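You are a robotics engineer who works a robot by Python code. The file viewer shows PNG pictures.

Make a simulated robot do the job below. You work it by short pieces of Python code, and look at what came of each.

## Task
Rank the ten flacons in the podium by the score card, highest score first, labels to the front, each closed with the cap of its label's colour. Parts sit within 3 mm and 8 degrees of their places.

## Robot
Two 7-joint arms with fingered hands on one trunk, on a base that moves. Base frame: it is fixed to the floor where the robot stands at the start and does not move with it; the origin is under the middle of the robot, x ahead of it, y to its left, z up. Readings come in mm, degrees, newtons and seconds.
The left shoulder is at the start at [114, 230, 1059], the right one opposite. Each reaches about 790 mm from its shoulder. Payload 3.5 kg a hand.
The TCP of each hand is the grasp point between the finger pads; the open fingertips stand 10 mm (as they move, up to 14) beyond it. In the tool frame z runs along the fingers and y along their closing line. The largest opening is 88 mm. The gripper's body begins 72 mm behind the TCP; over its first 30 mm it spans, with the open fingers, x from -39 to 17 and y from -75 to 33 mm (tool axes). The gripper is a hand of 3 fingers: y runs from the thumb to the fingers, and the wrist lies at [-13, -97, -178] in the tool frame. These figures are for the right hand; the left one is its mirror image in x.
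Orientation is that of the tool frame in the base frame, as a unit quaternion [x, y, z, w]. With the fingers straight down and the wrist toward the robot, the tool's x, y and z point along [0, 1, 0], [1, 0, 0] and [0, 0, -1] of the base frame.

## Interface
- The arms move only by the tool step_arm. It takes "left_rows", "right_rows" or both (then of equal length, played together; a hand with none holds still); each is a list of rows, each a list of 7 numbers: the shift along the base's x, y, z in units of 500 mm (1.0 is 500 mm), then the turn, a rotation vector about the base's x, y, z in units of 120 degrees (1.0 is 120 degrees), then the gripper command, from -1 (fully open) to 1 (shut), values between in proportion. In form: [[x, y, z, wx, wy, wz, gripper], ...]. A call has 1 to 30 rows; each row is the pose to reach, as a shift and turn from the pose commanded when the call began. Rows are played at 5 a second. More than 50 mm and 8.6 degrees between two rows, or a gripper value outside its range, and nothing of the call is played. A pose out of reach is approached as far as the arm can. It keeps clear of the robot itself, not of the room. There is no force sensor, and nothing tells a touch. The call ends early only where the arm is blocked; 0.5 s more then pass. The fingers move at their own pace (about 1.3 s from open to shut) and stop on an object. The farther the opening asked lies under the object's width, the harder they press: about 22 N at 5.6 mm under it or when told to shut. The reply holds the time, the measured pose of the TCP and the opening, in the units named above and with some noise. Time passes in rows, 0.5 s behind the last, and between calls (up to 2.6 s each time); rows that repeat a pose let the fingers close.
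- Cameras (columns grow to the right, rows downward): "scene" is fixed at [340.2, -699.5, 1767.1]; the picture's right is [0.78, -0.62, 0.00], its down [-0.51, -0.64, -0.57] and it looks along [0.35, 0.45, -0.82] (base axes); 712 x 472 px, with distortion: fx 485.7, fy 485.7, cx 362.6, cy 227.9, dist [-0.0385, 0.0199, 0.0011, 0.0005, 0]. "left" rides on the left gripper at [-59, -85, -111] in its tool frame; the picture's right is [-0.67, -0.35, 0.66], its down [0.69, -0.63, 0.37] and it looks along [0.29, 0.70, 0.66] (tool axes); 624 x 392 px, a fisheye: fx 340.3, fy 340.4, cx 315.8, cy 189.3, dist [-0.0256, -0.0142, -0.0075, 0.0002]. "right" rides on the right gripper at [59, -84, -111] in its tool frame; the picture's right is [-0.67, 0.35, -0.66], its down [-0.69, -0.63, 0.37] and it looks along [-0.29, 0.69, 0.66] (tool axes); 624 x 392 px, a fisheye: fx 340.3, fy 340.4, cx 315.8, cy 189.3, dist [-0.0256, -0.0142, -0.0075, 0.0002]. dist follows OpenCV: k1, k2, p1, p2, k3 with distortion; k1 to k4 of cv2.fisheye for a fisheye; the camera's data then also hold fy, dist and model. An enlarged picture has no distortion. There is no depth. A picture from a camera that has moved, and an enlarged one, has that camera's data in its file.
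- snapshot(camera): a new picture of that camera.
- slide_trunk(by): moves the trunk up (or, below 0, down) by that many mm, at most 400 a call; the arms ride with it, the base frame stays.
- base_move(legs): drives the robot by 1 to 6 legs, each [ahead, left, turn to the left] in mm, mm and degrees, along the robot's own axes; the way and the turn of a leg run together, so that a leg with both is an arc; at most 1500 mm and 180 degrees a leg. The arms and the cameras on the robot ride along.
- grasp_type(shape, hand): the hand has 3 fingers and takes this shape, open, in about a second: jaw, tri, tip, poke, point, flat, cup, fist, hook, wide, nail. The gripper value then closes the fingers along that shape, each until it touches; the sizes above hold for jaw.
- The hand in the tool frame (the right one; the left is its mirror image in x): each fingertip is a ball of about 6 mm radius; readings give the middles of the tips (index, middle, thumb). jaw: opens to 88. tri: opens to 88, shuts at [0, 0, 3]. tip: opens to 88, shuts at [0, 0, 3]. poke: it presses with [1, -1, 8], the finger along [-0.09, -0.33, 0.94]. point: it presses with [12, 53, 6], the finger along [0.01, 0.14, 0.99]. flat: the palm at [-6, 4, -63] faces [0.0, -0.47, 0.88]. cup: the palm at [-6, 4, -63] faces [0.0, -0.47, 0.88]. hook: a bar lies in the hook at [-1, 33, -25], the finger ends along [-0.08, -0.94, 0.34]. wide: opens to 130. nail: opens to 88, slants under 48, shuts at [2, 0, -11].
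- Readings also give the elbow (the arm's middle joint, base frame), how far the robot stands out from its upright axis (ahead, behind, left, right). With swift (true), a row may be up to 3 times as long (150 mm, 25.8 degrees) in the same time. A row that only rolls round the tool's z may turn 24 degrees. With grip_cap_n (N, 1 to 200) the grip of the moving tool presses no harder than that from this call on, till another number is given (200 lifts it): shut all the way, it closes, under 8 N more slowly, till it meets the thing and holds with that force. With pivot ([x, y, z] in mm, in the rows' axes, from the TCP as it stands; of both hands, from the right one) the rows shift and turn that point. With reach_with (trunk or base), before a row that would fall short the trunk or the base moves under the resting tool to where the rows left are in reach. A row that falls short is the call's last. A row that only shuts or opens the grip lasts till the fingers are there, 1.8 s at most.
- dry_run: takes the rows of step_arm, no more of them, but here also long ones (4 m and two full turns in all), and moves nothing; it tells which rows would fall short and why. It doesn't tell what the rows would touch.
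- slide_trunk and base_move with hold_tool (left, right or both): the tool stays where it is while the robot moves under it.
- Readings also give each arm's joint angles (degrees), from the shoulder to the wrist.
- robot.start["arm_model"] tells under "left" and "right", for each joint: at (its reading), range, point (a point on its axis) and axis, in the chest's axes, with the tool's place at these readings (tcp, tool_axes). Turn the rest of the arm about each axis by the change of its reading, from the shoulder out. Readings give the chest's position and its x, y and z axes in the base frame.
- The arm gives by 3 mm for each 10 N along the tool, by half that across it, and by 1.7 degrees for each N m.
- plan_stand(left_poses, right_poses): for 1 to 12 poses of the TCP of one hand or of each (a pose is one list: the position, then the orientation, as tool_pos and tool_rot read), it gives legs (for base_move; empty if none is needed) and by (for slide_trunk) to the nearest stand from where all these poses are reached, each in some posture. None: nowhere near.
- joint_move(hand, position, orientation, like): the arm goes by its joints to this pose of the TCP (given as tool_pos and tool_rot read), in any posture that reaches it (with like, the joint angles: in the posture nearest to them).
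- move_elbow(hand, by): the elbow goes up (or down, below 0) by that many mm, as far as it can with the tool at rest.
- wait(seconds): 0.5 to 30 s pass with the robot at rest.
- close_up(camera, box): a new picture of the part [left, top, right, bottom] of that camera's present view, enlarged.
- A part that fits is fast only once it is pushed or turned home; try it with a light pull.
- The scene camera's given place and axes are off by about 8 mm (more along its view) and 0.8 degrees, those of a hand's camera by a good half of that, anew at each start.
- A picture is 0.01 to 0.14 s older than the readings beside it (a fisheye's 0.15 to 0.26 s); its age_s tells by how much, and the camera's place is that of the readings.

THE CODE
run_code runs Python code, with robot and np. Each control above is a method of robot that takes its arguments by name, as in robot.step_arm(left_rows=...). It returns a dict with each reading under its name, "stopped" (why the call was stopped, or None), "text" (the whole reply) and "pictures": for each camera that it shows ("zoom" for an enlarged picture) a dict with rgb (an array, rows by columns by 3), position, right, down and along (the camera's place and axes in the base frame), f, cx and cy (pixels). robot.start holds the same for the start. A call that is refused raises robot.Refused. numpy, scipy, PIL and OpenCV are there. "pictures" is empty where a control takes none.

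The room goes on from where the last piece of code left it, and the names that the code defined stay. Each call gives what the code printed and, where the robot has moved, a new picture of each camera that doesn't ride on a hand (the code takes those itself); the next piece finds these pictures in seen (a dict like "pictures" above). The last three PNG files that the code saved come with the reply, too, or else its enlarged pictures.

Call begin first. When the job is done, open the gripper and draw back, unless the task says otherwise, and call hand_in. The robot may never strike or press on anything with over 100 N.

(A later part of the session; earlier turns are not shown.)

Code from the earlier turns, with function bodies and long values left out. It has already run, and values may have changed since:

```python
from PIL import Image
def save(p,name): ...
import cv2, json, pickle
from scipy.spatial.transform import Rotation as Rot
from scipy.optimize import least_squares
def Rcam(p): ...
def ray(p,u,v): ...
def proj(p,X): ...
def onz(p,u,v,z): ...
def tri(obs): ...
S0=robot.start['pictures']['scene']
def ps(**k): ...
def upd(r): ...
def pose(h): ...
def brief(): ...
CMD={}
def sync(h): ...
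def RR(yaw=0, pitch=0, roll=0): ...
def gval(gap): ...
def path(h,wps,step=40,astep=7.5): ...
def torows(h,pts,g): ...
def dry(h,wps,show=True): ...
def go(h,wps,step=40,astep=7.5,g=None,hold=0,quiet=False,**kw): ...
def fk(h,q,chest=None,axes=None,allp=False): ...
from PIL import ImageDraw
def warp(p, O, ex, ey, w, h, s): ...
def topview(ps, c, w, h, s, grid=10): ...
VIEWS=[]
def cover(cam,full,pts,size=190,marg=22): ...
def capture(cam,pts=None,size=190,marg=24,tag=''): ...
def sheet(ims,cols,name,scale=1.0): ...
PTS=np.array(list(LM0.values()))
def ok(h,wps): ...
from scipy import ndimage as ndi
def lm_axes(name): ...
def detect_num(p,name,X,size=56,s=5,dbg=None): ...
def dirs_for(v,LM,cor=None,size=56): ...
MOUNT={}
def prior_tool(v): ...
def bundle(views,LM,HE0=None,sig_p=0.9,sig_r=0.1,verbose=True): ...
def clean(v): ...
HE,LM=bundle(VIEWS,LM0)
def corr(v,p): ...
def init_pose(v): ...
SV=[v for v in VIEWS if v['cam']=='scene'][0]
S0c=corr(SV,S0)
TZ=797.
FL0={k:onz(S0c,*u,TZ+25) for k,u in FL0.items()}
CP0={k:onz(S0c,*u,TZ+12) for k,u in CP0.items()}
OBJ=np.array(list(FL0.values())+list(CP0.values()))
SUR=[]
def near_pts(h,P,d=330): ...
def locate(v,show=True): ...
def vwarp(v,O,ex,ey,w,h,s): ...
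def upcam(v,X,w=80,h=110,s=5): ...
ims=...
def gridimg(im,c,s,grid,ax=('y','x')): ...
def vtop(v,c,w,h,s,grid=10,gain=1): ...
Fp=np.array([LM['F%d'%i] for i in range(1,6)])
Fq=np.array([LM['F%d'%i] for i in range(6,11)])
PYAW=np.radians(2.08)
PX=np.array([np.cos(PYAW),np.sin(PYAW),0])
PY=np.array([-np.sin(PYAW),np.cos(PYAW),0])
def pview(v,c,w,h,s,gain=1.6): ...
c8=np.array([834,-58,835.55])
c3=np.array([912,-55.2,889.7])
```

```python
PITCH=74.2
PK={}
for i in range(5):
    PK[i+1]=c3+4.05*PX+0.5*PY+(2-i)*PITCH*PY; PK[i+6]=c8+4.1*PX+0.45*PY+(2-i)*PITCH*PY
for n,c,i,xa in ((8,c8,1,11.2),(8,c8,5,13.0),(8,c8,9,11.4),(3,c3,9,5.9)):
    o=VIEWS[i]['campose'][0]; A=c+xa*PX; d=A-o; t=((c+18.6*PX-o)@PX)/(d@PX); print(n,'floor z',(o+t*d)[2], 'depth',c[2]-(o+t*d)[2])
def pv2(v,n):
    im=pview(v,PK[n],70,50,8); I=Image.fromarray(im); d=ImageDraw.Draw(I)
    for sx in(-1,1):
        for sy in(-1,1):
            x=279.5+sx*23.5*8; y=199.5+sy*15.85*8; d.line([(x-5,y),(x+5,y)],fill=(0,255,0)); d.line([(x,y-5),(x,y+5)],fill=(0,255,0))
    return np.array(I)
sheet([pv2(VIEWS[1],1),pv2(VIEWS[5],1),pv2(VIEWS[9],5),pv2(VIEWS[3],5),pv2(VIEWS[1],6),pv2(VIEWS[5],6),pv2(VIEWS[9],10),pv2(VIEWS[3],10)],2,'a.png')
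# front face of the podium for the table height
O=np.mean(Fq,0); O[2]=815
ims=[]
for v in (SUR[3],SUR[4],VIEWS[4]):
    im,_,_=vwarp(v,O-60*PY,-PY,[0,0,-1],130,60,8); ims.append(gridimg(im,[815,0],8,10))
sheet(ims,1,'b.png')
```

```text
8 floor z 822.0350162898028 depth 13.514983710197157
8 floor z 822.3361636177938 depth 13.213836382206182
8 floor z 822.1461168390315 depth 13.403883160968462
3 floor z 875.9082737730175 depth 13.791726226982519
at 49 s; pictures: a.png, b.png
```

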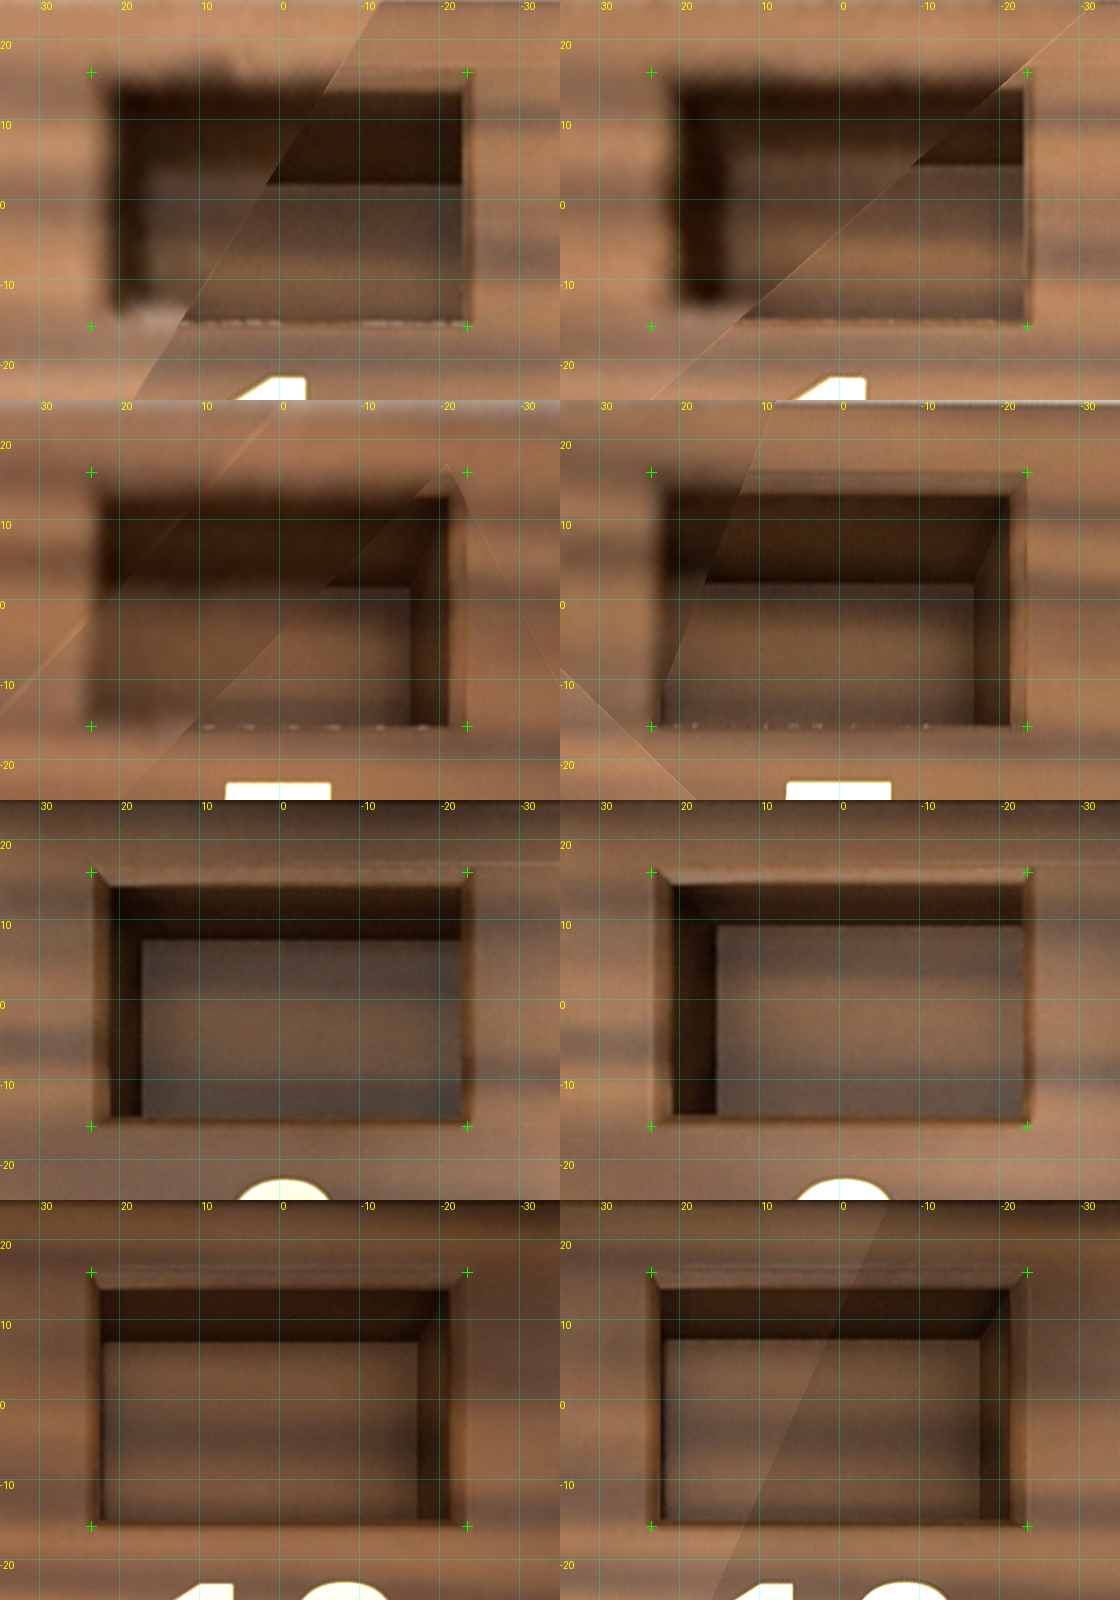

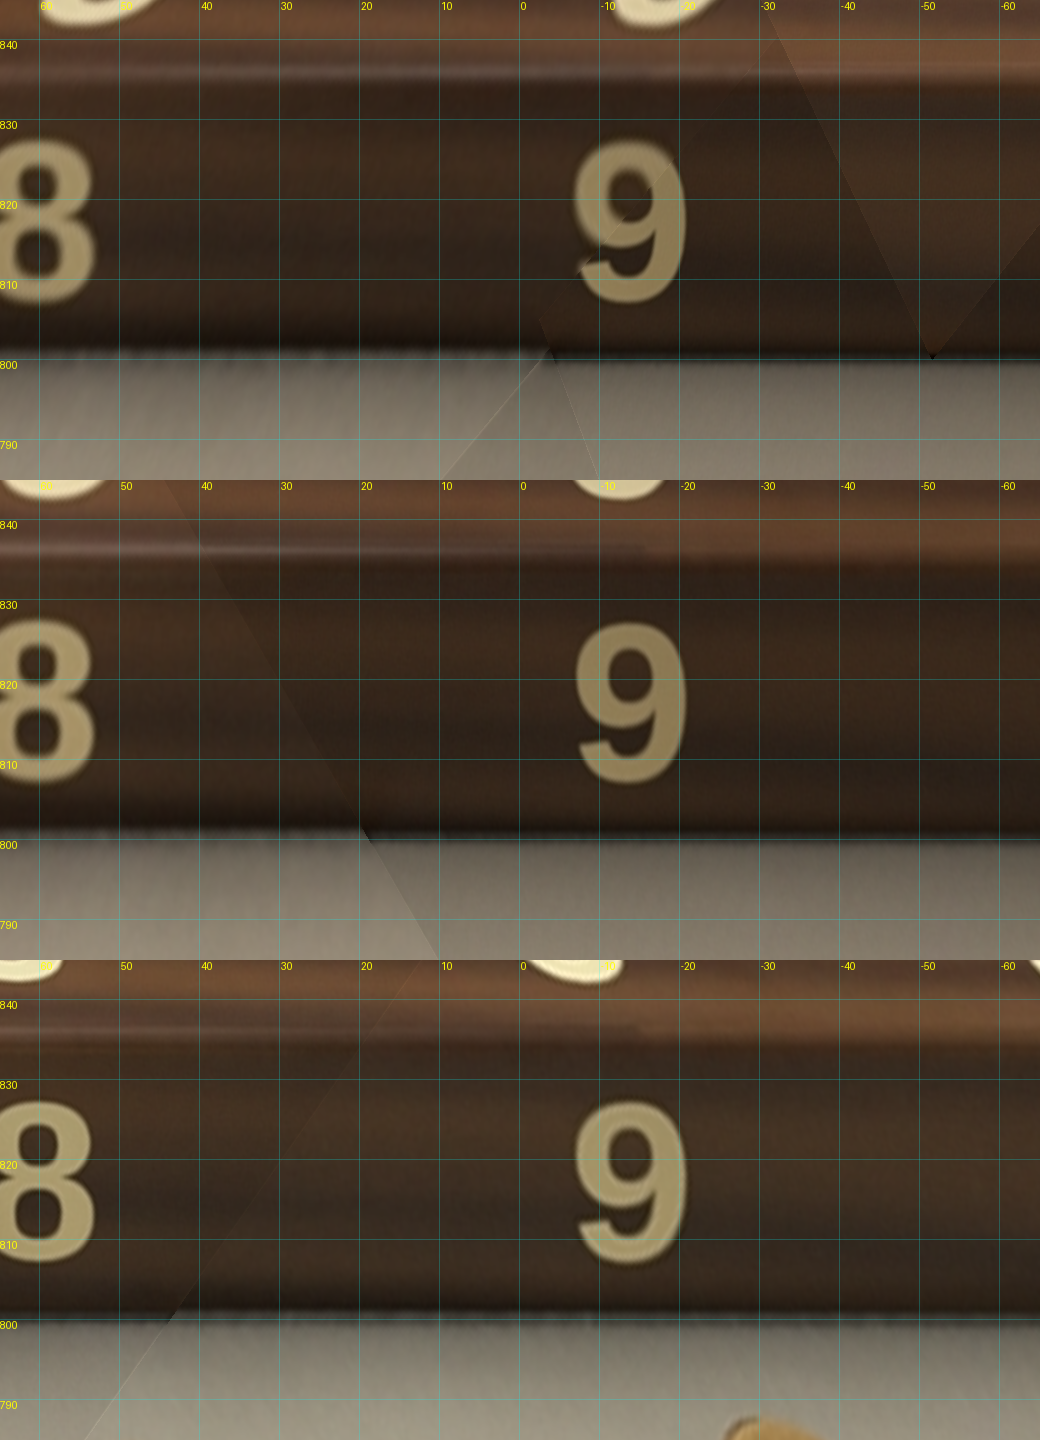

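```python
TZ=799.7; PITCH=74.05
for i in range(5):
    dz=np.array([0,0,(2-i)*0.12])
    PK[i+1]=c3+4.05*PX+0.45*PY+(2-i)*PITCH*PY+dz; PK[i+6]=c8+4.15*PX+0.45*PY+(2-i)*PITCH*PY+dz
print(PK)
wp=[([660,-250,1050],RR(0,10)),([640,-450,1080],RR(0,0))]
if ok('right',wp): go('right',wp)
def objpts(names):
    P=[]
    for k in names:
        if k in FL0: P+=[FL0[k]+[0,0,-20],FL0[k]+[0,0,50]]
        else: P+=[CP0[k]]
    return np.array(P)
def capture2(cam,groups,size_mm=45,pod=True,tag=''):
    # groups: list of arrays of 3D points, one enlarged picture for each
    v=capture(cam,PTS if pod else None,size=230,marg=22,tag=tag); init_pose(v)
    if pod: locate(v)
    f=corr(v,v['full']); H,W=f['rgb'].shape[:2]
    for g in groups:
        g=np.atleast_2d(g); uv=proj(f,g); dist=np.linalg.norm(g.mean(0)-f['position']); m=f['f']*size_mm/2/dist
        lo=uv.min(0)-m; hi=uv.max(0)+m
        b=[int(max(0,lo[0])),int(max(0,lo[1])),int(min(W,hi[0])),int(min(H,hi[1]))]
        if b[2]-b[0]<10 or b[3]-b[1]<10: continue
        v['zooms'].append(robot.close_up(camera=cam,box=b)['pictures']['zoom'])
    return v
LS=[]
for p,R in [([640,60,930],RR(0,25)),([660,-10,960],RR(10,0)),([680,70,930],RR(-25,15))]:
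    wp=[([p[0],p[1],1000],R),(p,R)] if not LS else [(p,R)]
    if not ok('left',wp): continue
    go('left',wp,hold=3); LS.append(capture2('left',[objpts([k]) for k in ('iris','neroli','jasmine','white','purple','teal')]))
sheet([v['full']['rgb'] for v in LS],2,'a.png',1)
sheet([upcam(v,FL0[k]+[0,0,15],64,90,7)['rgb'] for v in LS for k in ('iris','neroli','jasmine')],3,'b.png')
```

```text
{1: array([910.66,  93.4 , 889.94]), 6: array([832.76,  90.6 , 835.79]), 2: array([913.34,  19.4 , 889.82]), 7: array([835.44,  16.6 , 835.67]), 3: array([916.03, -54.6 , 889.7 ]), 8: array([838.13, -57.4 , 835.55]), 4: array([ 918.72, -128.6 ,  889.58]), 9: array([ 840.82, -131.4 ,  835.43]), 5: array([ 921.41, -202.61,  889.46]), 10: array([ 843.51, -205.4 ,  835.31])}
right at [ 640.5 -451.5 1080. ] err [ 0.5 -1.5  0. ] rot err [ 0.    0.16 -0.08] gap 87.8 j [12.3, 94.6, 47.6, 105.2, 132.1, -118.0, 60.6]
DRY [[640, 60, 1000], [640, 60, 930]] left hand would fall short: row 3, 4 (row 3: joint 4, 6 at its end (1 is at the shoulder); short by 40.0 mm and 5.0 degrees; the last pose is in reach with the trunk moved by 50.0 mm; with reach_with the robot looks for a place from which the rows are in reach)
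left fingertips at the last pose, as now bent (base frame): [[684.0, 56.0, 950.0], [685.0, 70.0, 950.0], [593.0, 61.0, 909.0]]
left at [660.1 -11.7 960.3] err [ 0.1 -1.7  0.3] rot err [0.16 0.01 0.14] gap 87.8 j [133.4, 41.5, -88.0, 117.4, 115.2, -106.5, 148.4]
locate left 17 corr [-0.45  0.56  0.51 -0.03  0.08  0.08] res med/max 0.02 0.06 ('tool-cmd', array([-0.06, -0.92,  0.66]), array([0.08, 0.14, 0.19]))
left at [678.9  71.2 932.5] err [-1.1  1.2  2.5] rot err [ 0.3  -0.04  0.18] gap 87.8 j [106.2, 69.8, -76.6, 139.8, 71.0, -80.5, 105.3]
locate left 18 corr [-0.76 -0.79 -0.93  0.14  0.02  0.01] res med/max 0.05 0.57 ('tool-cmd', array([-1.51,  0.28,  2.05]), array([0.49, 0.05, 0.18]))
at 56 s; pictures: scene, a.png, b.png
```

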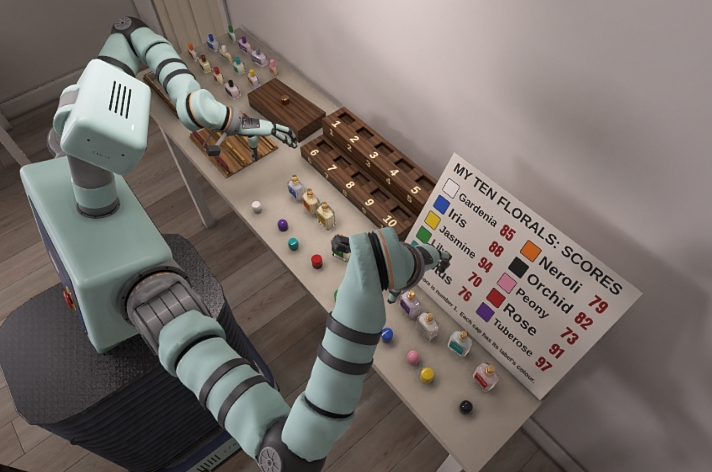

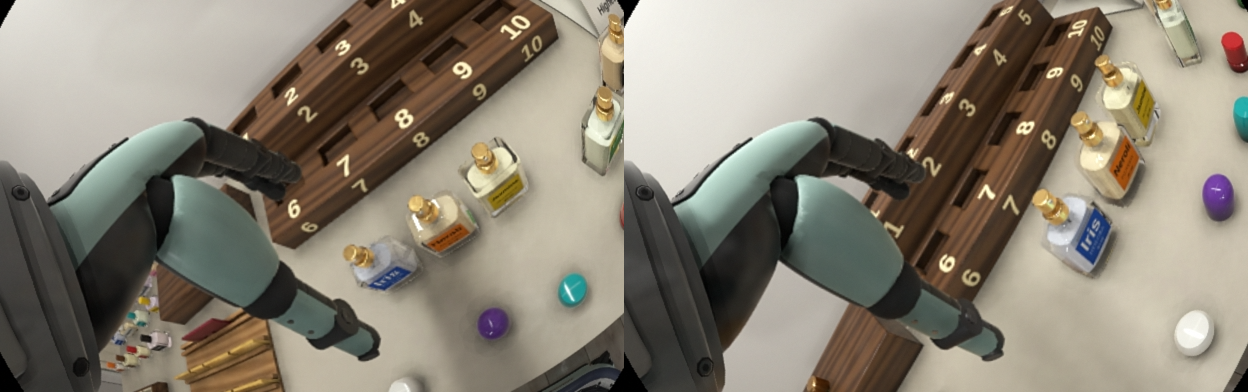

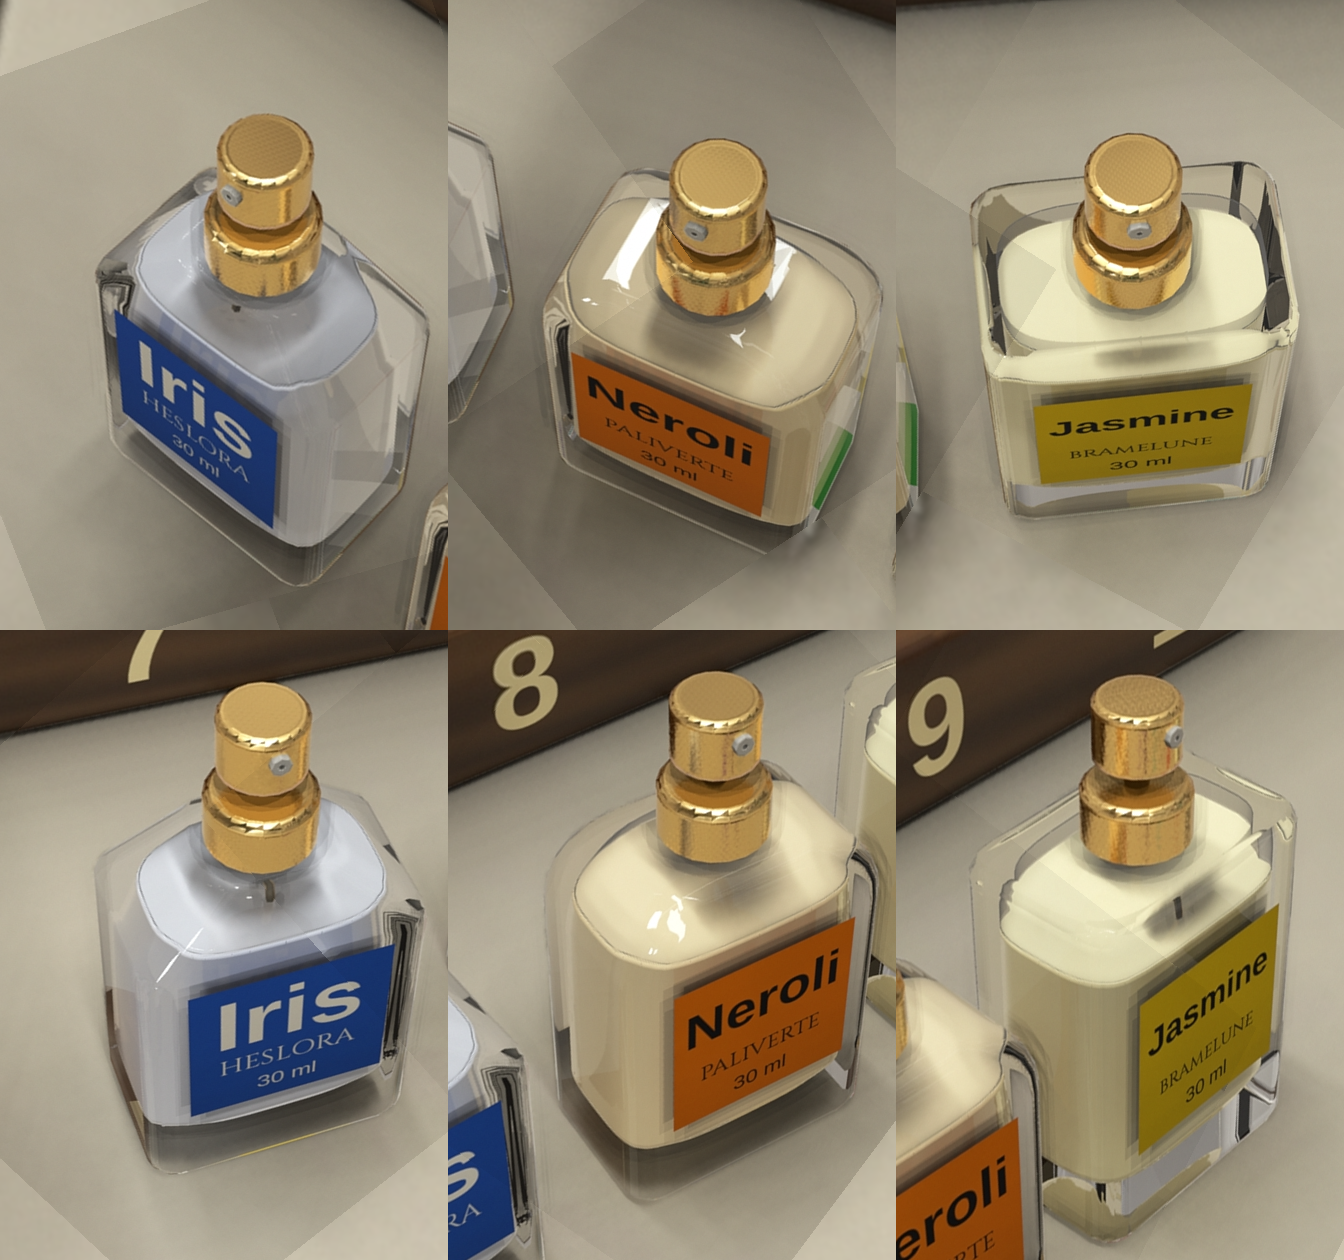

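```python
U={(i,k):upcam(v,FL0[k]+[0,0,15],64,90,7) for i,v in enumerate(LS) for k in ('iris','neroli','jasmine')}
pts={'iris':([(115,311),(281,421),(274,529),(124,427),(229,195),(266,147)],[(188,986),(395,945),(381,1073),(192,1116),(281,767),(264,712)]),
'neroli':([(572,352),(771,431),(761,516),(577,441),(695,231),(719,175)],[(674,998),(855,917),(840,1048),(675,1131),(744,744),(716,698)]),
'jasmine':([(1034,406),(1252,383),(1241,462),(1040,484),(1137,232),(1133,169)],[(1141,1007),(1280,903),(1267,1046),(1139,1153),(1178,738),(1137,698)])}
for j,(k,(a,b)) in enumerate(pts.items()):
    X=[]
    for n,(u0,u1) in zip(['TL','TR','BR','BL','noz','top'],zip(a,b)):
        x,e=tri([(U[0,k],u0[0]-448*j,u0[1]),(U[1,k],u1[0]-448*j,u1[1]-630)]); X.append(x); print(k,n,x,e)
    X=np.array(X); d=(X[0]+X[3]-X[1]-X[2])/2; yaw=np.arctan2(-d[0],d[1]); Rz=Rot.from_euler('z',yaw)
    print('yaw',np.degrees(yaw)); print(Rz.inv().apply(X-[X[5,0],X[5,1],TZ]))
sheet([upcam(v,CP0[k]+[0,0,3],44,50,9)['rgb'] for v in LS for k in ('white','purple','teal')],3,'a.png')
sheet([upcam(SUR[i],CP0[k]+[0,0,3],44,50,7)['rgb'] for i,k in [(0,'black'),(0,'yellow'),(0,'pink'),(1,'blue'),(2,'orange'),(2,'green'),(3,'red'),(4,'teal')]],4,'b.png')
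```

```text
iris TL [678.69  32.28 844.7 ] [0.94 0.94]
iris TR [681.31   3.22 843.48] [0.88 0.88]
iris BR [680.71   3.03 813.5 ] [0.8 0.8]
iris BL [678.58  32.17 813.43] [1.07 1.07]
iris noz [686.77  18.46 875.25] [0.08 0.08]
iris top [693.52  18.79 878.52] [0.12 0.12]
yaw 4.665367044697318
[[-13.68  14.65  45.  ]
 [-13.44 -14.53  43.78]
 [-14.04 -14.66  13.8 ]
 [-13.8   14.54  13.73]
 [ -6.75   0.22  75.55]
 [  0.     0.    78.82]]
neroli TL [683.36 -25.14 843.25] [0.13 0.13]
neroli TR [683.32 -54.93 843.07] [0.47 0.47]
neroli BR [682.97 -54.94 815.13] [0.08 0.08]
neroli BL [682.49 -24.97 815.8 ] [0.34 0.34]
neroli noz [690.34 -40.15 875.29] [0.02 0.02]
neroli top [697.08 -40.28 878.28] [0.1 0.1]
yaw 0.4225161258094231
[[-13.61  15.24  43.55]
 [-13.87 -14.55  43.37]
 [-14.22 -14.56  15.43]
 [-14.48  15.42  16.1 ]
 [ -6.73   0.18  75.59]
 [  0.     0.    78.58]]
jasmine TL [686.59 -80.98 842.88] [0.05 0.05]
jasmine TR [ 688.06 -110.83  843.06] [0.1 0.1]
jasmine BR [ 688.32 -110.84  815.41] [0.29 0.29]
jasmine BL [686.25 -80.68 815.9 ] [0.1 0.1]
jasmine noz [694.21 -95.28 875.28] [0.19 0.19]
jasmine top [701.5  -95.24 878.13] [0.17 0.17]
yaw 3.374517010177686
[[-14.05  15.11  43.18]
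 [-14.34 -14.78  43.36]
 [-14.07 -14.8   15.71]
 [-14.37  15.43  16.2 ]
 [ -7.28   0.39  75.58]
 [  0.     0.    78.43]]
at 56 s; pictures: a.png, b.png
```

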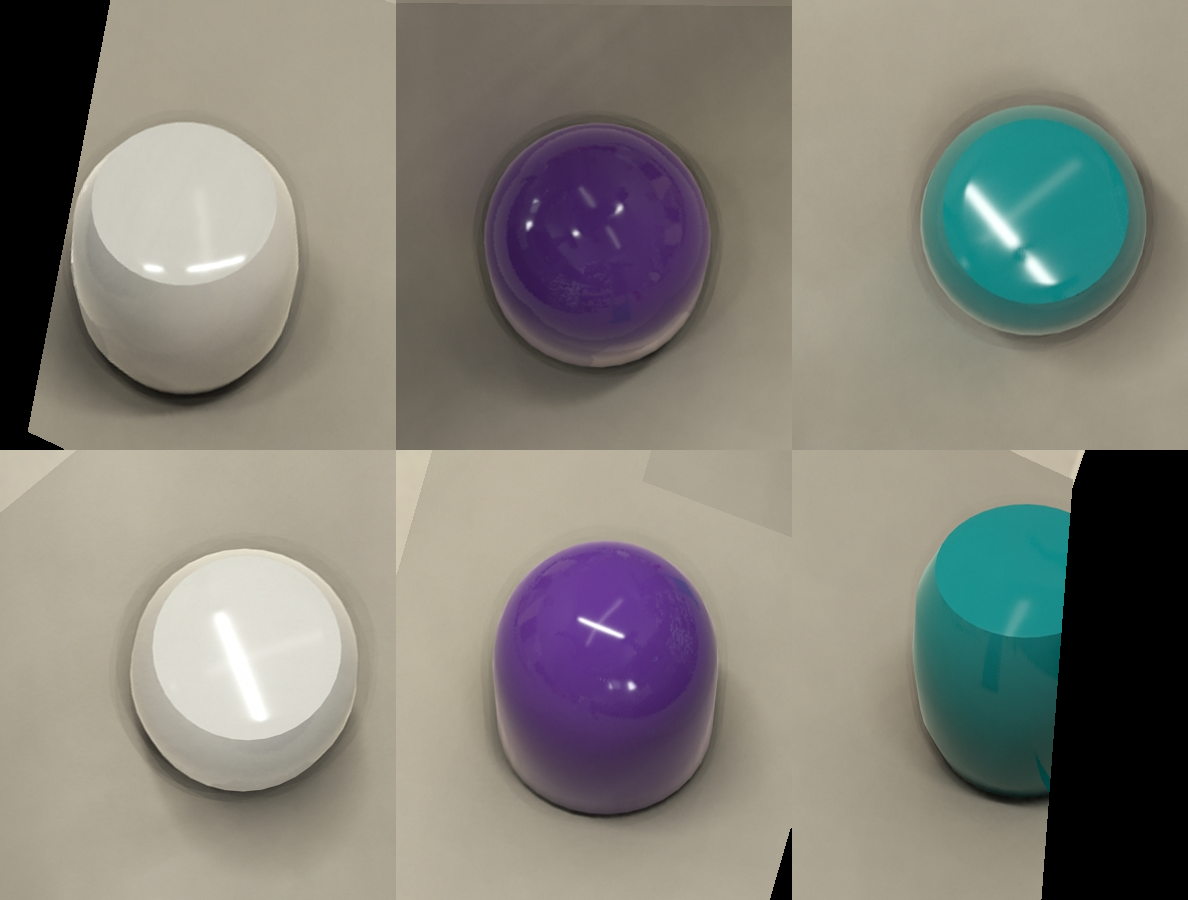

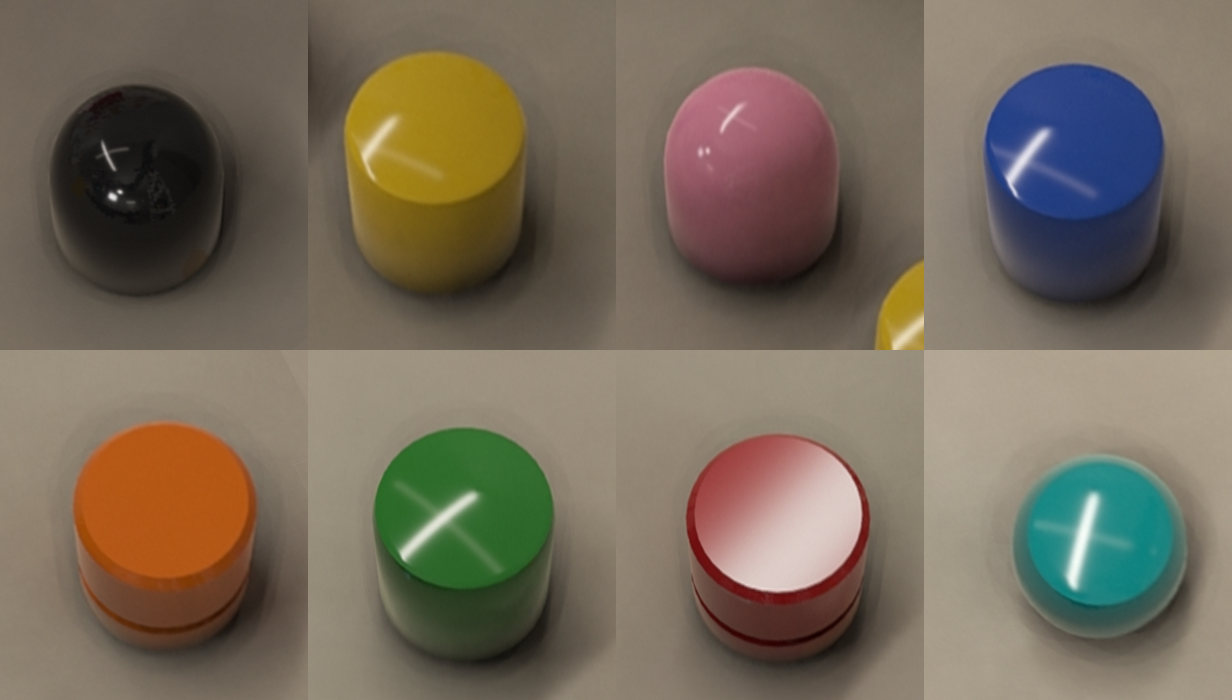

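```python
def mark(p,name,scale=2,box=None):
    im=p['rgb']
    x0,y0,x1,y1=box if box else (0,0,im.shape[1],im.shape[0])
    I=Image.fromarray(im[y0:y1,x0:x1]).resize(((x1-x0)*scale,(y1-y0)*scale),Image.BICUBIC); d=ImageDraw.Draw(I,'RGBA')
    for x in range((x0//20+1)*20,x1,20): d.line([((x-x0+.5)*scale,0),((x-x0+.5)*scale,I.size[1])],fill=(0,255,255,60)); d.text(((x-x0)*scale+2,0),str(x),fill=(255,255,0,255))
    for y in range((y0//20+1)*20,y1,20): d.line([(0,(y-y0+.5)*scale),(I.size[0],(y-y0+.5)*scale)],fill=(0,255,255,60)); d.text((0,(y-y0)*scale+2),str(y),fill=(255,255,0,255))
    if name: I.save(name)
    return np.array(I)
mark(VIEWS[6]['full'],'a.png',3,(380,0,624,260))
mark(SUR[3]['full'],'b.png',3,(160,0,480,260))
print('card TL',tri([(S0c,455,153),(corr(SUR[3],SUR[3]['full']),422,11),(corr(SUR[4],SUR[4]['full']),492,114)]))
print('card TR',tri([(S0c,642,293),(corr(SUR[0],SUR[0]['full']),456,43),(corr(SUR[1],SUR[1]['full']),505,117)]))
print('card BR',tri([(S0c,540,399),(corr(SUR[0],SUR[0]['full']),270,224)]))
print('card BL',tri([(corr(SUR[2],SUR[2]['full']),135,124),(corr(SUR[3],SUR[3]['full']),213,216)]))
```

```text
card TL (array([ 905.97, -278.92, 1063.92]), array([1.26, 1.26, 0.52]))
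card TR (array([ 925.25, -693.4 , 1063.94]), array([3.63, 0.36, 3.86]))
card BR (array([ 776.43, -701.48,  804.53]), array([1.57, 1.57]))
card BL (array([ 755.65, -286.77,  808.37]), array([2.81, 2.81]))
at 56 s; pictures: a.png, b.png
```

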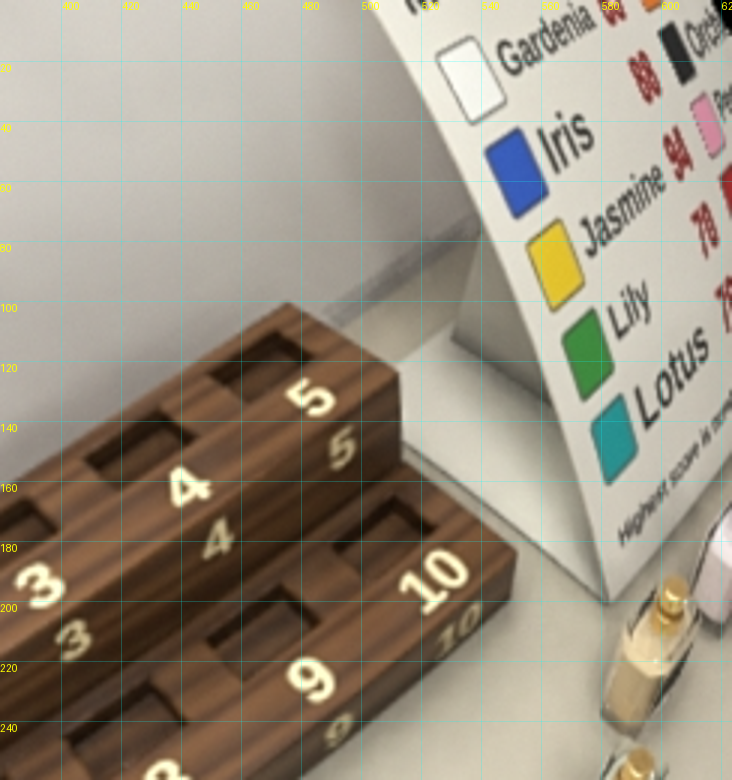

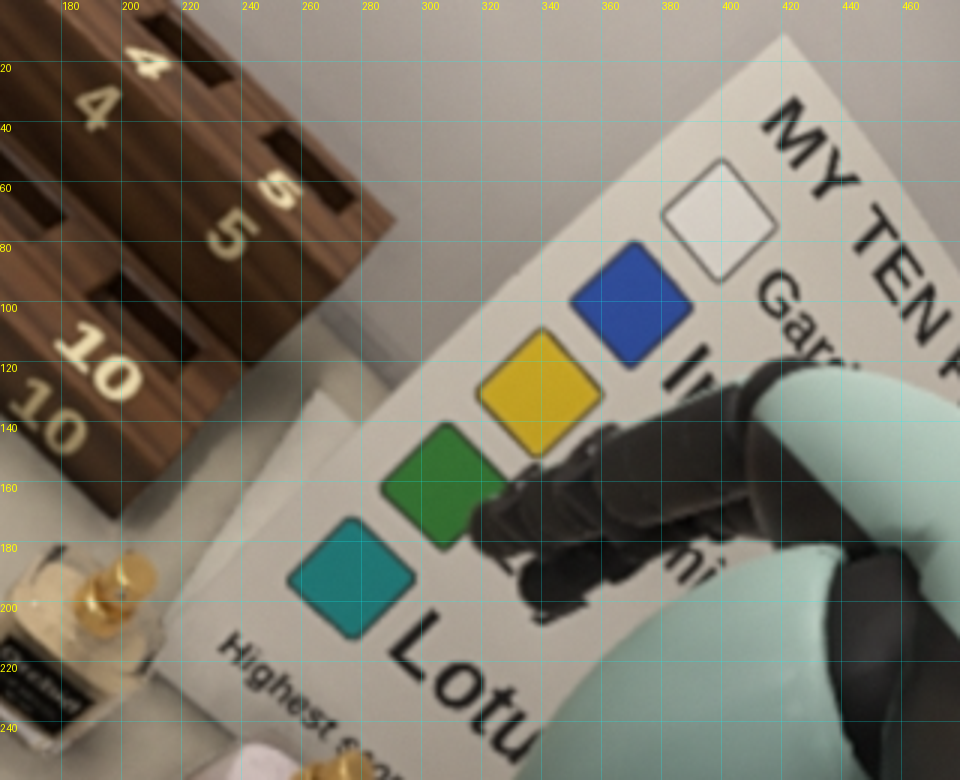

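```python
print('wall',onz(corr(SUR[3],SUR[3]['full']),278,118,TZ),onz(corr(VIEWS[6],VIEWS[6]['full']),515,94,TZ))
ANG=np.linspace(0,2*np.pi,72,endpoint=False)
def rings(prof):
    prof=np.array(prof,float)
    return np.stack([np.outer(prof[:,0],np.cos(ANG)),np.outer(prof[:,0],np.sin(ANG)),np.outer(prof[:,1],np.ones_like(ANG))],-1).reshape(-1,3)
FD=dict(lx=-14.1,lw=15.,l0=15.8,l1=43.3,ra=6.,a0=68.5,a1=78.4,rc=7.5,c0=56.,c1=65.)
def flacon(D):
    lab=np.array([[D['lx'],D['lw'],D['l0']],[D['lx'],-D['lw'],D['l0']],[D['lx'],-D['lw'],D['l1']],[D['lx'],D['lw'],D['l1']]])
    act=rings([(D['ra'],D['a0']),(D['ra'],D['a1']-1.0),(D['ra']-0.3,D['a1']-0.3),(D['ra']-1.0,D['a1'])])
    col=rings([(D['rc']-.4,D['c0']),(D['rc'],D['c0']+.5),(D['rc'],D['c1']-1),(D['rc']-1,D['c1'])])
    return [('label',lab),('gold',act),('gold',col)]
def T_apply(T,X): return T[1].apply(X)+T[0]
def samples(parts,T,cam,sp=1.0):
    s=cam['f']/np.linalg.norm(T[0]-cam['position']); hulls=[]; out=[]
    for ty,X in parts:
        uv=proj(cam,T_apply(T,X)); idx=cv2.convexHull(uv.astype(np.float32),returnPoints=False)[:,0]; hulls.append((uv,idx))
    for k,((ty,X),(uv,idx)) in enumerate(zip(parts,hulls)):
        if ty=='label' and (T[1].apply([-1,0,0])@(cam['position']-T_apply(T,X.mean(0))))/np.linalg.norm(cam['position']-T[0])<0.12: continue
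        P=uv[idx]; Q=np.roll(P,-1,0); L=np.linalg.norm(Q-P,axis=1); cum=np.concatenate([[0],np.cumsum(L)]); cen=P.mean(0)
        for t in np.arange(sp*s/2,cum[-1],sp*s):
            i=min(np.searchsorted(cum,t,side='right')-1,len(L)-1); lam=(t-cum[i])/L[i]
            if ty=='label' and min(lam,1-lam)*L[i]<0.8*s: continue
            q=P[i]+lam*(Q[i]-P[i]); n=np.array([Q[i,1]-P[i,1],P[i,0]-Q[i,0]])/L[i]
            if n@(q-cen)<0: n=-n
            hid=False
            for k2,(uv2,idx2) in enumerate(hulls):
                if k2!=k and parts[k2][0]!='label' and cv2.pointPolygonTest(uv2[idx2].astype(np.float32),(float(q[0]),float(q[1])),True)>-0.5*s: hid=True
            if not hid: out.append((k,idx[i],idx[(i+1)%len(idx)],lam,n[0],n[1],q[0],q[1]))
    return np.array(out).reshape(-1,8),s
def feat(cam,ty):
    key='_f'+ty
    if key not in cam:
        f=cv2.GaussianBlur(cam['rgb'].astype(np.float32),(0,0),0.9)
        if ty=='gold': g=((f[...,0]-f[...,2])/(f[...,0]+12))[...,None]*200
        else: g=np.log(f+25)*100
        cam[key]=g
    return cam[key]
def search(cam,parts,S,s,rng):
    t=np.arange(-rng*s-2,rng*s+2.01,0.5); off=np.zeros(len(S)); w=np.zeros(len(S))
    mx=(S[:,6:7]+S[:,4:5]*t).astype(np.float32); my=(S[:,7:8]+S[:,5:6]*t).astype(np.float32)
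    good=cam['ok'] if 'mask' not in cam else cam['ok']&~cam['mask']
    gk=cv2.remap(good.astype(np.uint8),mx,my,cv2.INTER_NEAREST)>0
    for k,(ty,_) in enumerate(parts):
        m=S[:,0]==k
        if not m.any(): continue
        F=feat(cam,ty); pr=np.stack([cv2.remap(np.ascontiguousarray(F[...,c]),mx[m],my[m],cv2.INTER_LINEAR) for c in range(F.shape[2])],-1)
        d=pr[:,4:]-pr[:,:-4]; tt=t[2:-2]; gm=gk[m][:,4:]&gk[m][:,:-4]
        g=-d[...,0] if ty=='gold' else np.linalg.norm(d,axis=2)
        g=np.maximum(g,0)*gm; j=np.argmax(g*np.exp(-0.5*(tt/(rng*s*0.8))**2),1); j=np.clip(j,1,len(tt)-2); r=np.arange(len(j))
        a,b,c=g[r,j-1],g[r,j],g[r,j+1]; den=a-2*b+c; sub=np.clip(np.where(den<-1e-6,0.5*(a-c)/np.minimum(den,-1e-6),0),-1,1)
        off[m]=tt[j]+0.5*sub; w[m]=np.clip((b-3)/12,0,1)*gm[r,j]*(gk[m].mean(1)>0.8)
    return off,w
def fit(model,D,T,cams,free='xyw',dims=(),rngs=(3,2,1.2,.7,.4,.4),prior=None,verbose=False):
    D=dict(D); code={'x':0,'y':1,'z':2,'u':3,'v':4,'w':5}; fi=[code[c] for c in free]
    T0=T
    for rng in rngs:
        parts=model(D); data=[]
        for cam in cams:
            S,s=samples(parts,T,cam)
            if not len(S): continue
            off,w=search(cam,parts,S,s,rng); data.append((cam,S,s,off,w))
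        def mk(x):
            d=np.zeros(6); d[fi]=x[:len(fi)]; D2=dict(D)
            for k,val in zip(dims,x[len(fi):]): D2[k]=D[k]+val
            piv=T_apply(T,np.array([0,0,D.get('piv',40.)])); dR=Rot.from_rotvec(np.radians(d[3:]))
            return (piv+dR.apply(T[0]-piv)+d[:3],dR*T[1]),D2
        def res(x,det=False):
            T2,D2=mk(x); pp=model(D2) if dims else parts; out=[];dd=[]
            for cam,S,s,off,w in data:
                X=np.zeros((len(S),3))
                for k,(ty,V) in enumerate(pp):
                    m=S[:,0]==k; lam=S[m,3:4]; X[m]=V[S[m,1].astype(int)]*(1-lam)+V[S[m,2].astype(int)]*lam
                uv=proj(cam,T_apply(T2,X))
                if not det and not hasattr(S,'x'): pass
                e=(((uv-S[:,6:8])*S[:,4:6]).sum(1)-off)/s; c=max(rng/4,0.12)
                out.append(np.sqrt(w)*np.sign(e)*np.sqrt(np.log1p((e/c)**2))*c/0.15); dd.append((e,w))
            if det: return dd
            if prior is not None:
                pv=np.array([0,0,D.get('piv',40.)])
                out.append(np.concatenate([T_apply(T2,pv)-T_apply(T0,pv),np.degrees((T2[1]*T0[1].inv()).as_rotvec())])/np.array(prior))
            out.append(x*0.05)
            return np.concatenate(out)
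        sol=least_squares(res,np.zeros(len(fi)+len(dims)),diff_step=None,x_scale=1.0,max_nfev=15); dd=res(sol.x,True); T,D=mk(sol.x)
    info=[(int(((abs(e)<0.25)&(w>0.3)).sum()),len(e)) for e,w in dd]
    sd=np.sqrt(np.diag(np.linalg.inv(sol.jac.T@sol.jac)))
    return T,D,info,sd
def overlay(cam,parts,T,gain=1.0,extra=None):
    im=np.clip(cam['rgb']*float(gain),0,255).astype(np.uint8).copy(); S,s=samples(parts,T,cam,1.2)
    for r in S: cv2.circle(im,(int(round(r[6]*8)),int(round(r[7]*8))),8,(0,255,0),-1,cv2.LINE_AA,3)
    if extra is not None:
        for poly in extra:
            uv=proj(cam,poly); cv2.polylines(im,[np.round(uv*8).astype(np.int32)],True,(255,0,255),1,cv2.LINE_AA,3)
    return im
def Tz(x,y,z,yaw=0): return (np.array([x,y,z],float),Rot.from_euler('z',yaw,degrees=True))
def eul(T): return np.degrees(T[1].as_rotvec())
FT={'iris':Tz(693.5,18.8,TZ,4.6),'neroli':Tz(697.1,-40.3,TZ,.4),'jasmine':Tz(701.5,-95.2,TZ,3.4)}
ims=[]
for k in FT:
    cams=[upcam(v,FT[k][0]+[0,0,42],60,80,7) for v in LS+[SUR[4]]]
    T,D,info,sd=fit(flacon,FD,FT[k],cams,dims=('lx','lw','l0','l1','ra','a1','rc','c0','c1'),rngs=(2,1.5,1,.7,.5,.4,.4))
    print(k,T[0],eul(T),{a:round(float(b),2) for a,b in D.items()},info); ims+=[overlay(c,flacon(D),T) for c in cams]
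sheet(ims[3:],3,'a.png')
```

```text
wall [ 996.5  -278.12  799.7 ] [1001.9  -382.93  799.7 ]
iris [693.51  18.87 799.7 ] [0.   0.   3.93] {'lx': -13.88, 'lw': 14.99, 'l0': 15.61, 'l1': 43.5, 'ra': 5.98, 'a0': 68.5, 'a1': 78.99, 'rc': 7.68, 'c0': 56.58, 'c1': 65.58} [(164, 164), (168, 180), (170, 170)]
neroli [696.88 -40.23 799.7 ] [ 0.    0.   -1.15] {'lx': -13.86, 'lw': 14.96, 'l0': 15.76, 'l1': 43.63, 'ra': 5.94, 'a0': 68.5, 'a1': 79.17, 'rc': 7.67, 'c0': 56.58, 'c1': 65.59} [(163, 163), (168, 177), (167, 169)]
jasmine [701.16 -95.12 799.7 ] [0.   0.   2.81] {'lx': -13.76, 'lw': 14.89, 'l0': 15.55, 'l1': 43.37, 'ra': 5.91, 'a0': 68.5, 'a1': 79.34, 'rc': 7.66, 'c0': 56.67, 'c1': 65.57} [(161, 161), (172, 175), (164, 166)]
at 56 s; pictures: a.png
```

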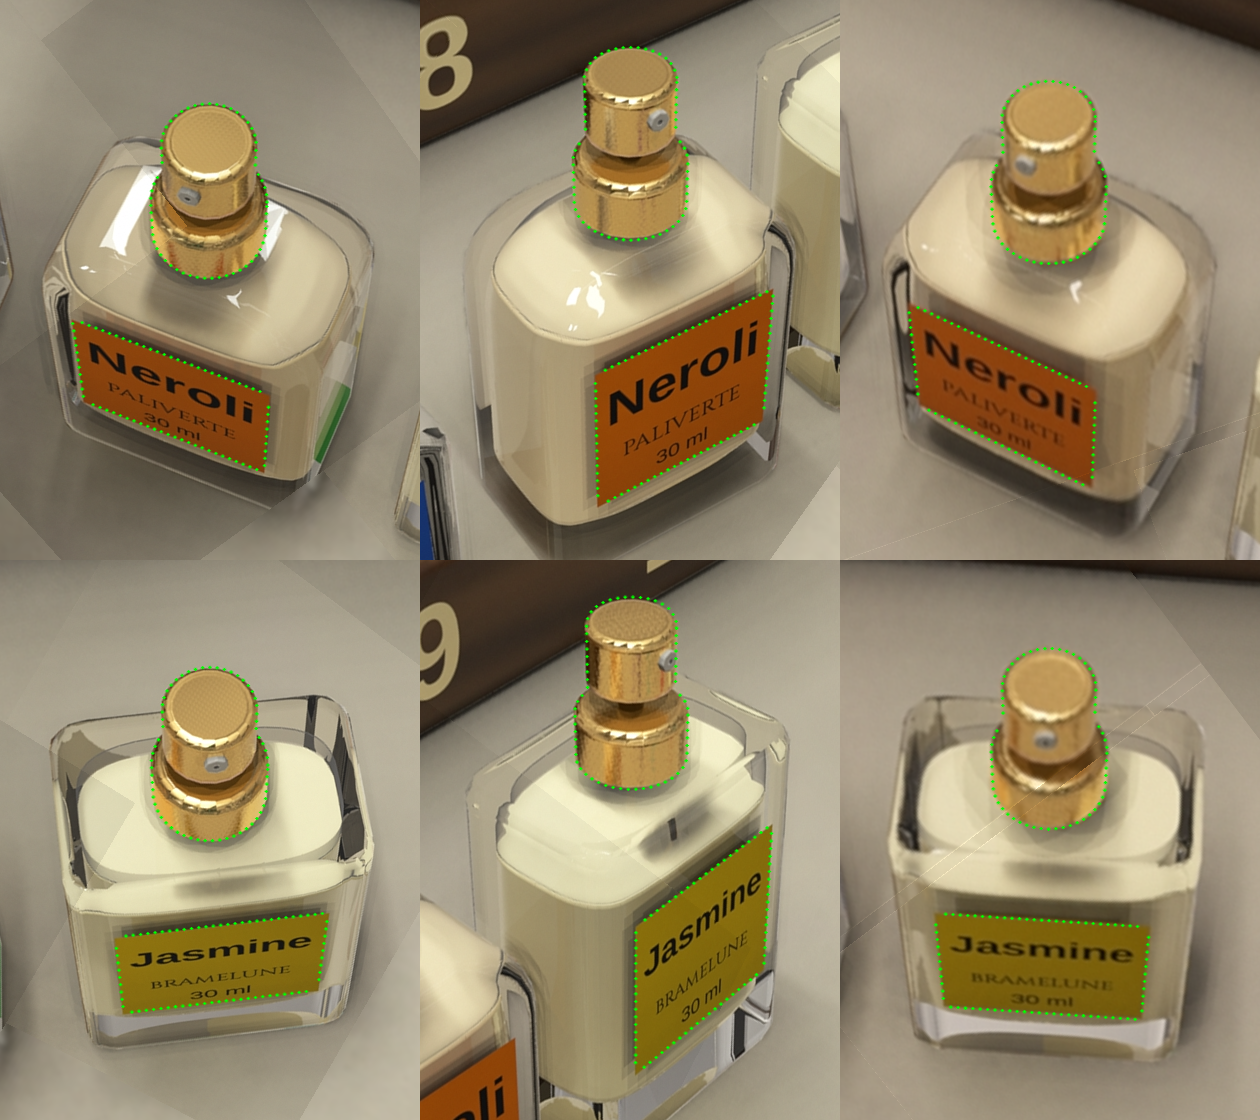

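```python
FD.update(lx=-13.85,lw=14.95,l0=15.65,l1=43.5,ra=5.95,a1=79.15,rc=7.67,c0=56.6,c1=65.6,a0=69.)
def coarse(model,D,T,cams,dx=(0,),dy=(0,),dz=(0,),dw=(0,),blur=1.0):
    parts=model(D); G=[]
    for cam in cams:
        S,s=samples(parts,T,cam,1.5); X=np.zeros((len(S),3))
        for k,(ty,V) in enumerate(parts):
            m=S[:,0]==k; lam=S[m,3:4]; X[m]=V[S[m,1].astype(int)]*(1-lam)+V[S[m,2].astype(int)]*lam
        Fs={ty:cv2.GaussianBlur(feat(cam,ty),(0,0),blur*s*0.6).reshape(cam['rgb'].shape[0],cam['rgb'].shape[1],-1) for ty,_ in parts}
        good=cam['ok'] if 'mask' not in cam else cam['ok']&~cam['mask']
        G.append((cam,S,s,X,Fs,good))
    best=(-1e9,T)
    off=np.array([[a,b,c] for a in dx for b in dy for c in dz],float)
    for w in dw:
        R=Rot.from_euler('z',w,degrees=True)*T[1]; sc=np.zeros(len(off))
        for cam,S,s,X,Fs,good in G:
            if not len(S): continue
            W=R.apply(X)+T[0]; uv=proj(cam,(W[None]+off[:,None]).reshape(-1,3)).reshape(len(off),len(S),2); H_,W_=good.shape
            def at(F,q): return F[np.clip(np.round(q[...,1]).astype(int),0,H_-1),np.clip(np.round(q[...,0]).astype(int),0,W_-1)]
            n=S[:,4:6]*blur*s
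            for k,(ty,_) in enumerate(parts):
                m=S[:,0]==k
                if not m.any(): continue
                a,b=uv[:,m]-n[m],uv[:,m]+n[m]; d=at(Fs[ty],a)-at(Fs[ty],b)
                g=d[...,0] if ty=='gold' else np.linalg.norm(d,axis=-1)
                sc+=(np.clip(g,-20,50)*at(good,a)*at(good,b)).sum(1)
        j=np.argmax(sc)
        if sc[j]>best[0]: best=(sc[j],(T[0]+off[j],R))
    return best[1]
def yawof(T): x=T[1].apply([1,0,0]); return np.degrees(np.arctan2(x[1],x[0]))
vs={'rose':[0,1],'lotus':[0,1],'gardenia':[1,2],'tuberose':[1,2],'peony':[2,3],'orchid':[2,3],'lily':[3,4]}
ims=[]
for k,ii in vs.items():
    T=Tz(FL0[k][0],FL0[k][1],TZ); cams=[upcam(SUR[i],T[0]+[0,0,42],66,86,5) for i in ii]
    T=coarse(flacon,FD,T,cams,np.arange(-10,10.1,1),np.arange(-10,10.1,1),dw=np.arange(-30,31,5))
    one=[fit(flacon,FD,T,[c]) for c in cams]
    T,D,info,sd=fit(flacon,FD,T,cams); FT[k]=T
    print(k,T[0],'yaw %.1f'%yawof(T),info,[(o[0][0][:2],round(yawof(o[0]),1),o[2]) for o in one]); ims+=[overlay(c,flacon(D),o[0],1.3) for c,o in zip(cams[:1],one)]
FT.update(iris=Tz(693.5,18.87,TZ,3.9),neroli=Tz(696.9,-40.2,TZ,-1.15),jasmine=Tz(701.2,-95.1,TZ,2.8))
sheet(ims,4,'a.png')
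def capm(D):
    r,h=D['r'],D['h']; k=D['kind']
    if k=='cyl': pr=[(r-.3,0),(r,.3),(r,h-D['ch']),(r-D['ch'],h)]
    elif k=='dome':
        a=np.linspace(0,np.pi/2,12); pr=[(r-.3,0),(r,.3)]+[(max(r*np.cos(t),.01),h-D['dh']+D['dh']*np.sin(t)) for t in a]
    else:
        t=np.linspace(0,1,15); rb,rt,m=D['rb'],D['rt'],D['m']
        pr=[(r-(r-rb)*((m-u)/m)**2 if u<m else r-(r-rt)*((u-m)/(1-m))**2,u*h) for u in t]
    return [('cap',rings(pr))]
CD={'cyl':dict(kind='cyl',r=12.2,h=26.,ch=0.6,piv=13.),'dome':dict(kind='dome',r=12.2,h=28.,dh=10.,piv=13.),'bar':dict(kind='bar',r=12.3,h=26.,rb=10.5,rt=9.8,m=0.45,piv=13.)}
KIND=dict(white='bar',teal='bar',purple='dome',pink='dome',black='dome',red='cyl',orange='cyl',green='cyl',blue='cyl',yellow='cyl')
CT={}; ims=[]
for k,vv,dims in [('purple',[LS[0],LS[1],SUR[4],VIEWS[4]],('r','h','dh')),('teal',[LS[0],LS[1],SUR[4],SUR[3]],('r','h','rb','rt')),('red',[SUR[3],SUR[4],VIEWS[8]],('r','h','ch')),('green',[SUR[2],SUR[3]],('r','h','ch')),('orange',[SUR[2],SUR[3]],('r','h','ch'))]:
    T=Tz(CP0[k][0],CP0[k][1],TZ); D=CD[KIND[k]]; cams=[upcam(v,T[0]+[0,0,13],44,50,6) for v in vv]
    T=coarse(capm,D,T,cams,np.arange(-8,8.1,1),np.arange(-8,8.1,1))
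    T,D,info,sd=fit(capm,D,T,cams,free='xy',dims=dims); CT[k]=T
    print(k,T[0],D,info); ims+=[overlay(c,capm(D),T,1.3) for c in cams]
sheet(ims,5,'b.png')
```

```text
rose [ 716.05 -604.35  799.7 ] yaw -3.2 [(168, 177), (55, 178)] [(array([ 716.15, -604.31]), np.float64(-3.0), [(169, 177)]), (array([ 715.75, -605.75]), np.float64(-2.6), [(126, 177)])]
lotus [ 725.38 -524.54  799.7 ] yaw 11.3 [(93, 180), (142, 177)] [(array([ 725.94, -523.98]), np.float64(6.8), [(134, 180)]), (array([ 725.22, -524.59]), np.float64(11.2), [(131, 177)])]
gardenia [ 699.19 -456.14  799.7 ] yaw -2.6 [(56, 177), (90, 175)] [(array([ 699.79, -455.33]), np.float64(-1.7), [(102, 177)]), (array([ 699.5 , -457.91]), np.float64(-7.0), [(89, 173)])]
tuberose [ 704.32 -397.03  799.7 ] yaw -3.6 [(12, 174), (169, 177)] [(array([ 704.98, -395.19]), np.float64(-3.5), [(168, 174)]), (array([ 704.26, -397.03]), np.float64(-3.4), [(169, 176)])]
peony [ 714.33 -337.71  799.7 ] yaw 0.5 [(157, 179), (112, 173)] [(array([ 714.15, -337.83]), np.float64(0.4), [(172, 179)]), (array([ 714.38, -337.24]), np.float64(0.3), [(165, 173)])]
orchid [ 713.14 -260.31  799.7 ] yaw 5.0 [(112, 177), (140, 173)] [(array([ 713.03, -260.71]), np.float64(4.2), [(144, 178)]), (array([ 713.02, -260.21]), np.float64(5.0), [(162, 173)])]
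lily [ 675.43 -192.    799.7 ] yaw 18.1 [(158, 170), (144, 164)] [(array([ 675.29, -192.17]), np.float64(17.9), [(167, 170)]), (array([ 675.39, -191.77]), np.float64(18.4), [(160, 163)])]
purple [610.34 -40.22 799.7 ] {'kind': 'dome', 'r': np.float64(12.34483055080163), 'h': np.float64(28.323140507045228), 'dh': np.float64(15.542588009885344), 'piv': 13.0} [(72, 85), (89, 92), (79, 88), (74, 89)]
teal [ 598.78 -104.4   799.7 ] {'kind': 'bar', 'r': np.float64(12.295203811925198), 'h': np.float64(26.498828131572786), 'rb': np.float64(10.39976583731378), 'rt': np.float64(9.42115456626736), 'm': 0.45, 'piv': 13.0} [(74, 81), (52, 95), (76, 82), (19, 91)]
red [ 614.56 -177.9   799.7 ] {'kind': 'cyl', 'r': np.float64(10.30350963571965), 'h': np.float64(25.66754236770807), 'ch': np.float64(-1.726951927721771), 'piv': 13.0} [(67, 91), (49, 90), (80, 81)]
green [ 601.32 -283.7   799.7 ] {'kind': 'cyl', 'r': np.float64(12.236646820847692), 'h': np.float64(25.99066833047823), 'ch': np.float64(0.6093316695456604), 'piv': 13.0} [(88, 98), (85, 94)]
orange [ 622.36 -331.82  799.7 ] {'kind': 'cyl', 'r': np.float64(12.50629242413593), 'h': np.float64(25.247930125255117), 'ch': np.float64(1.3520698724495337), 'piv': 13.0} [(86, 98), (76, 99)]
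at 56 s; pictures: a.png, b.png
```

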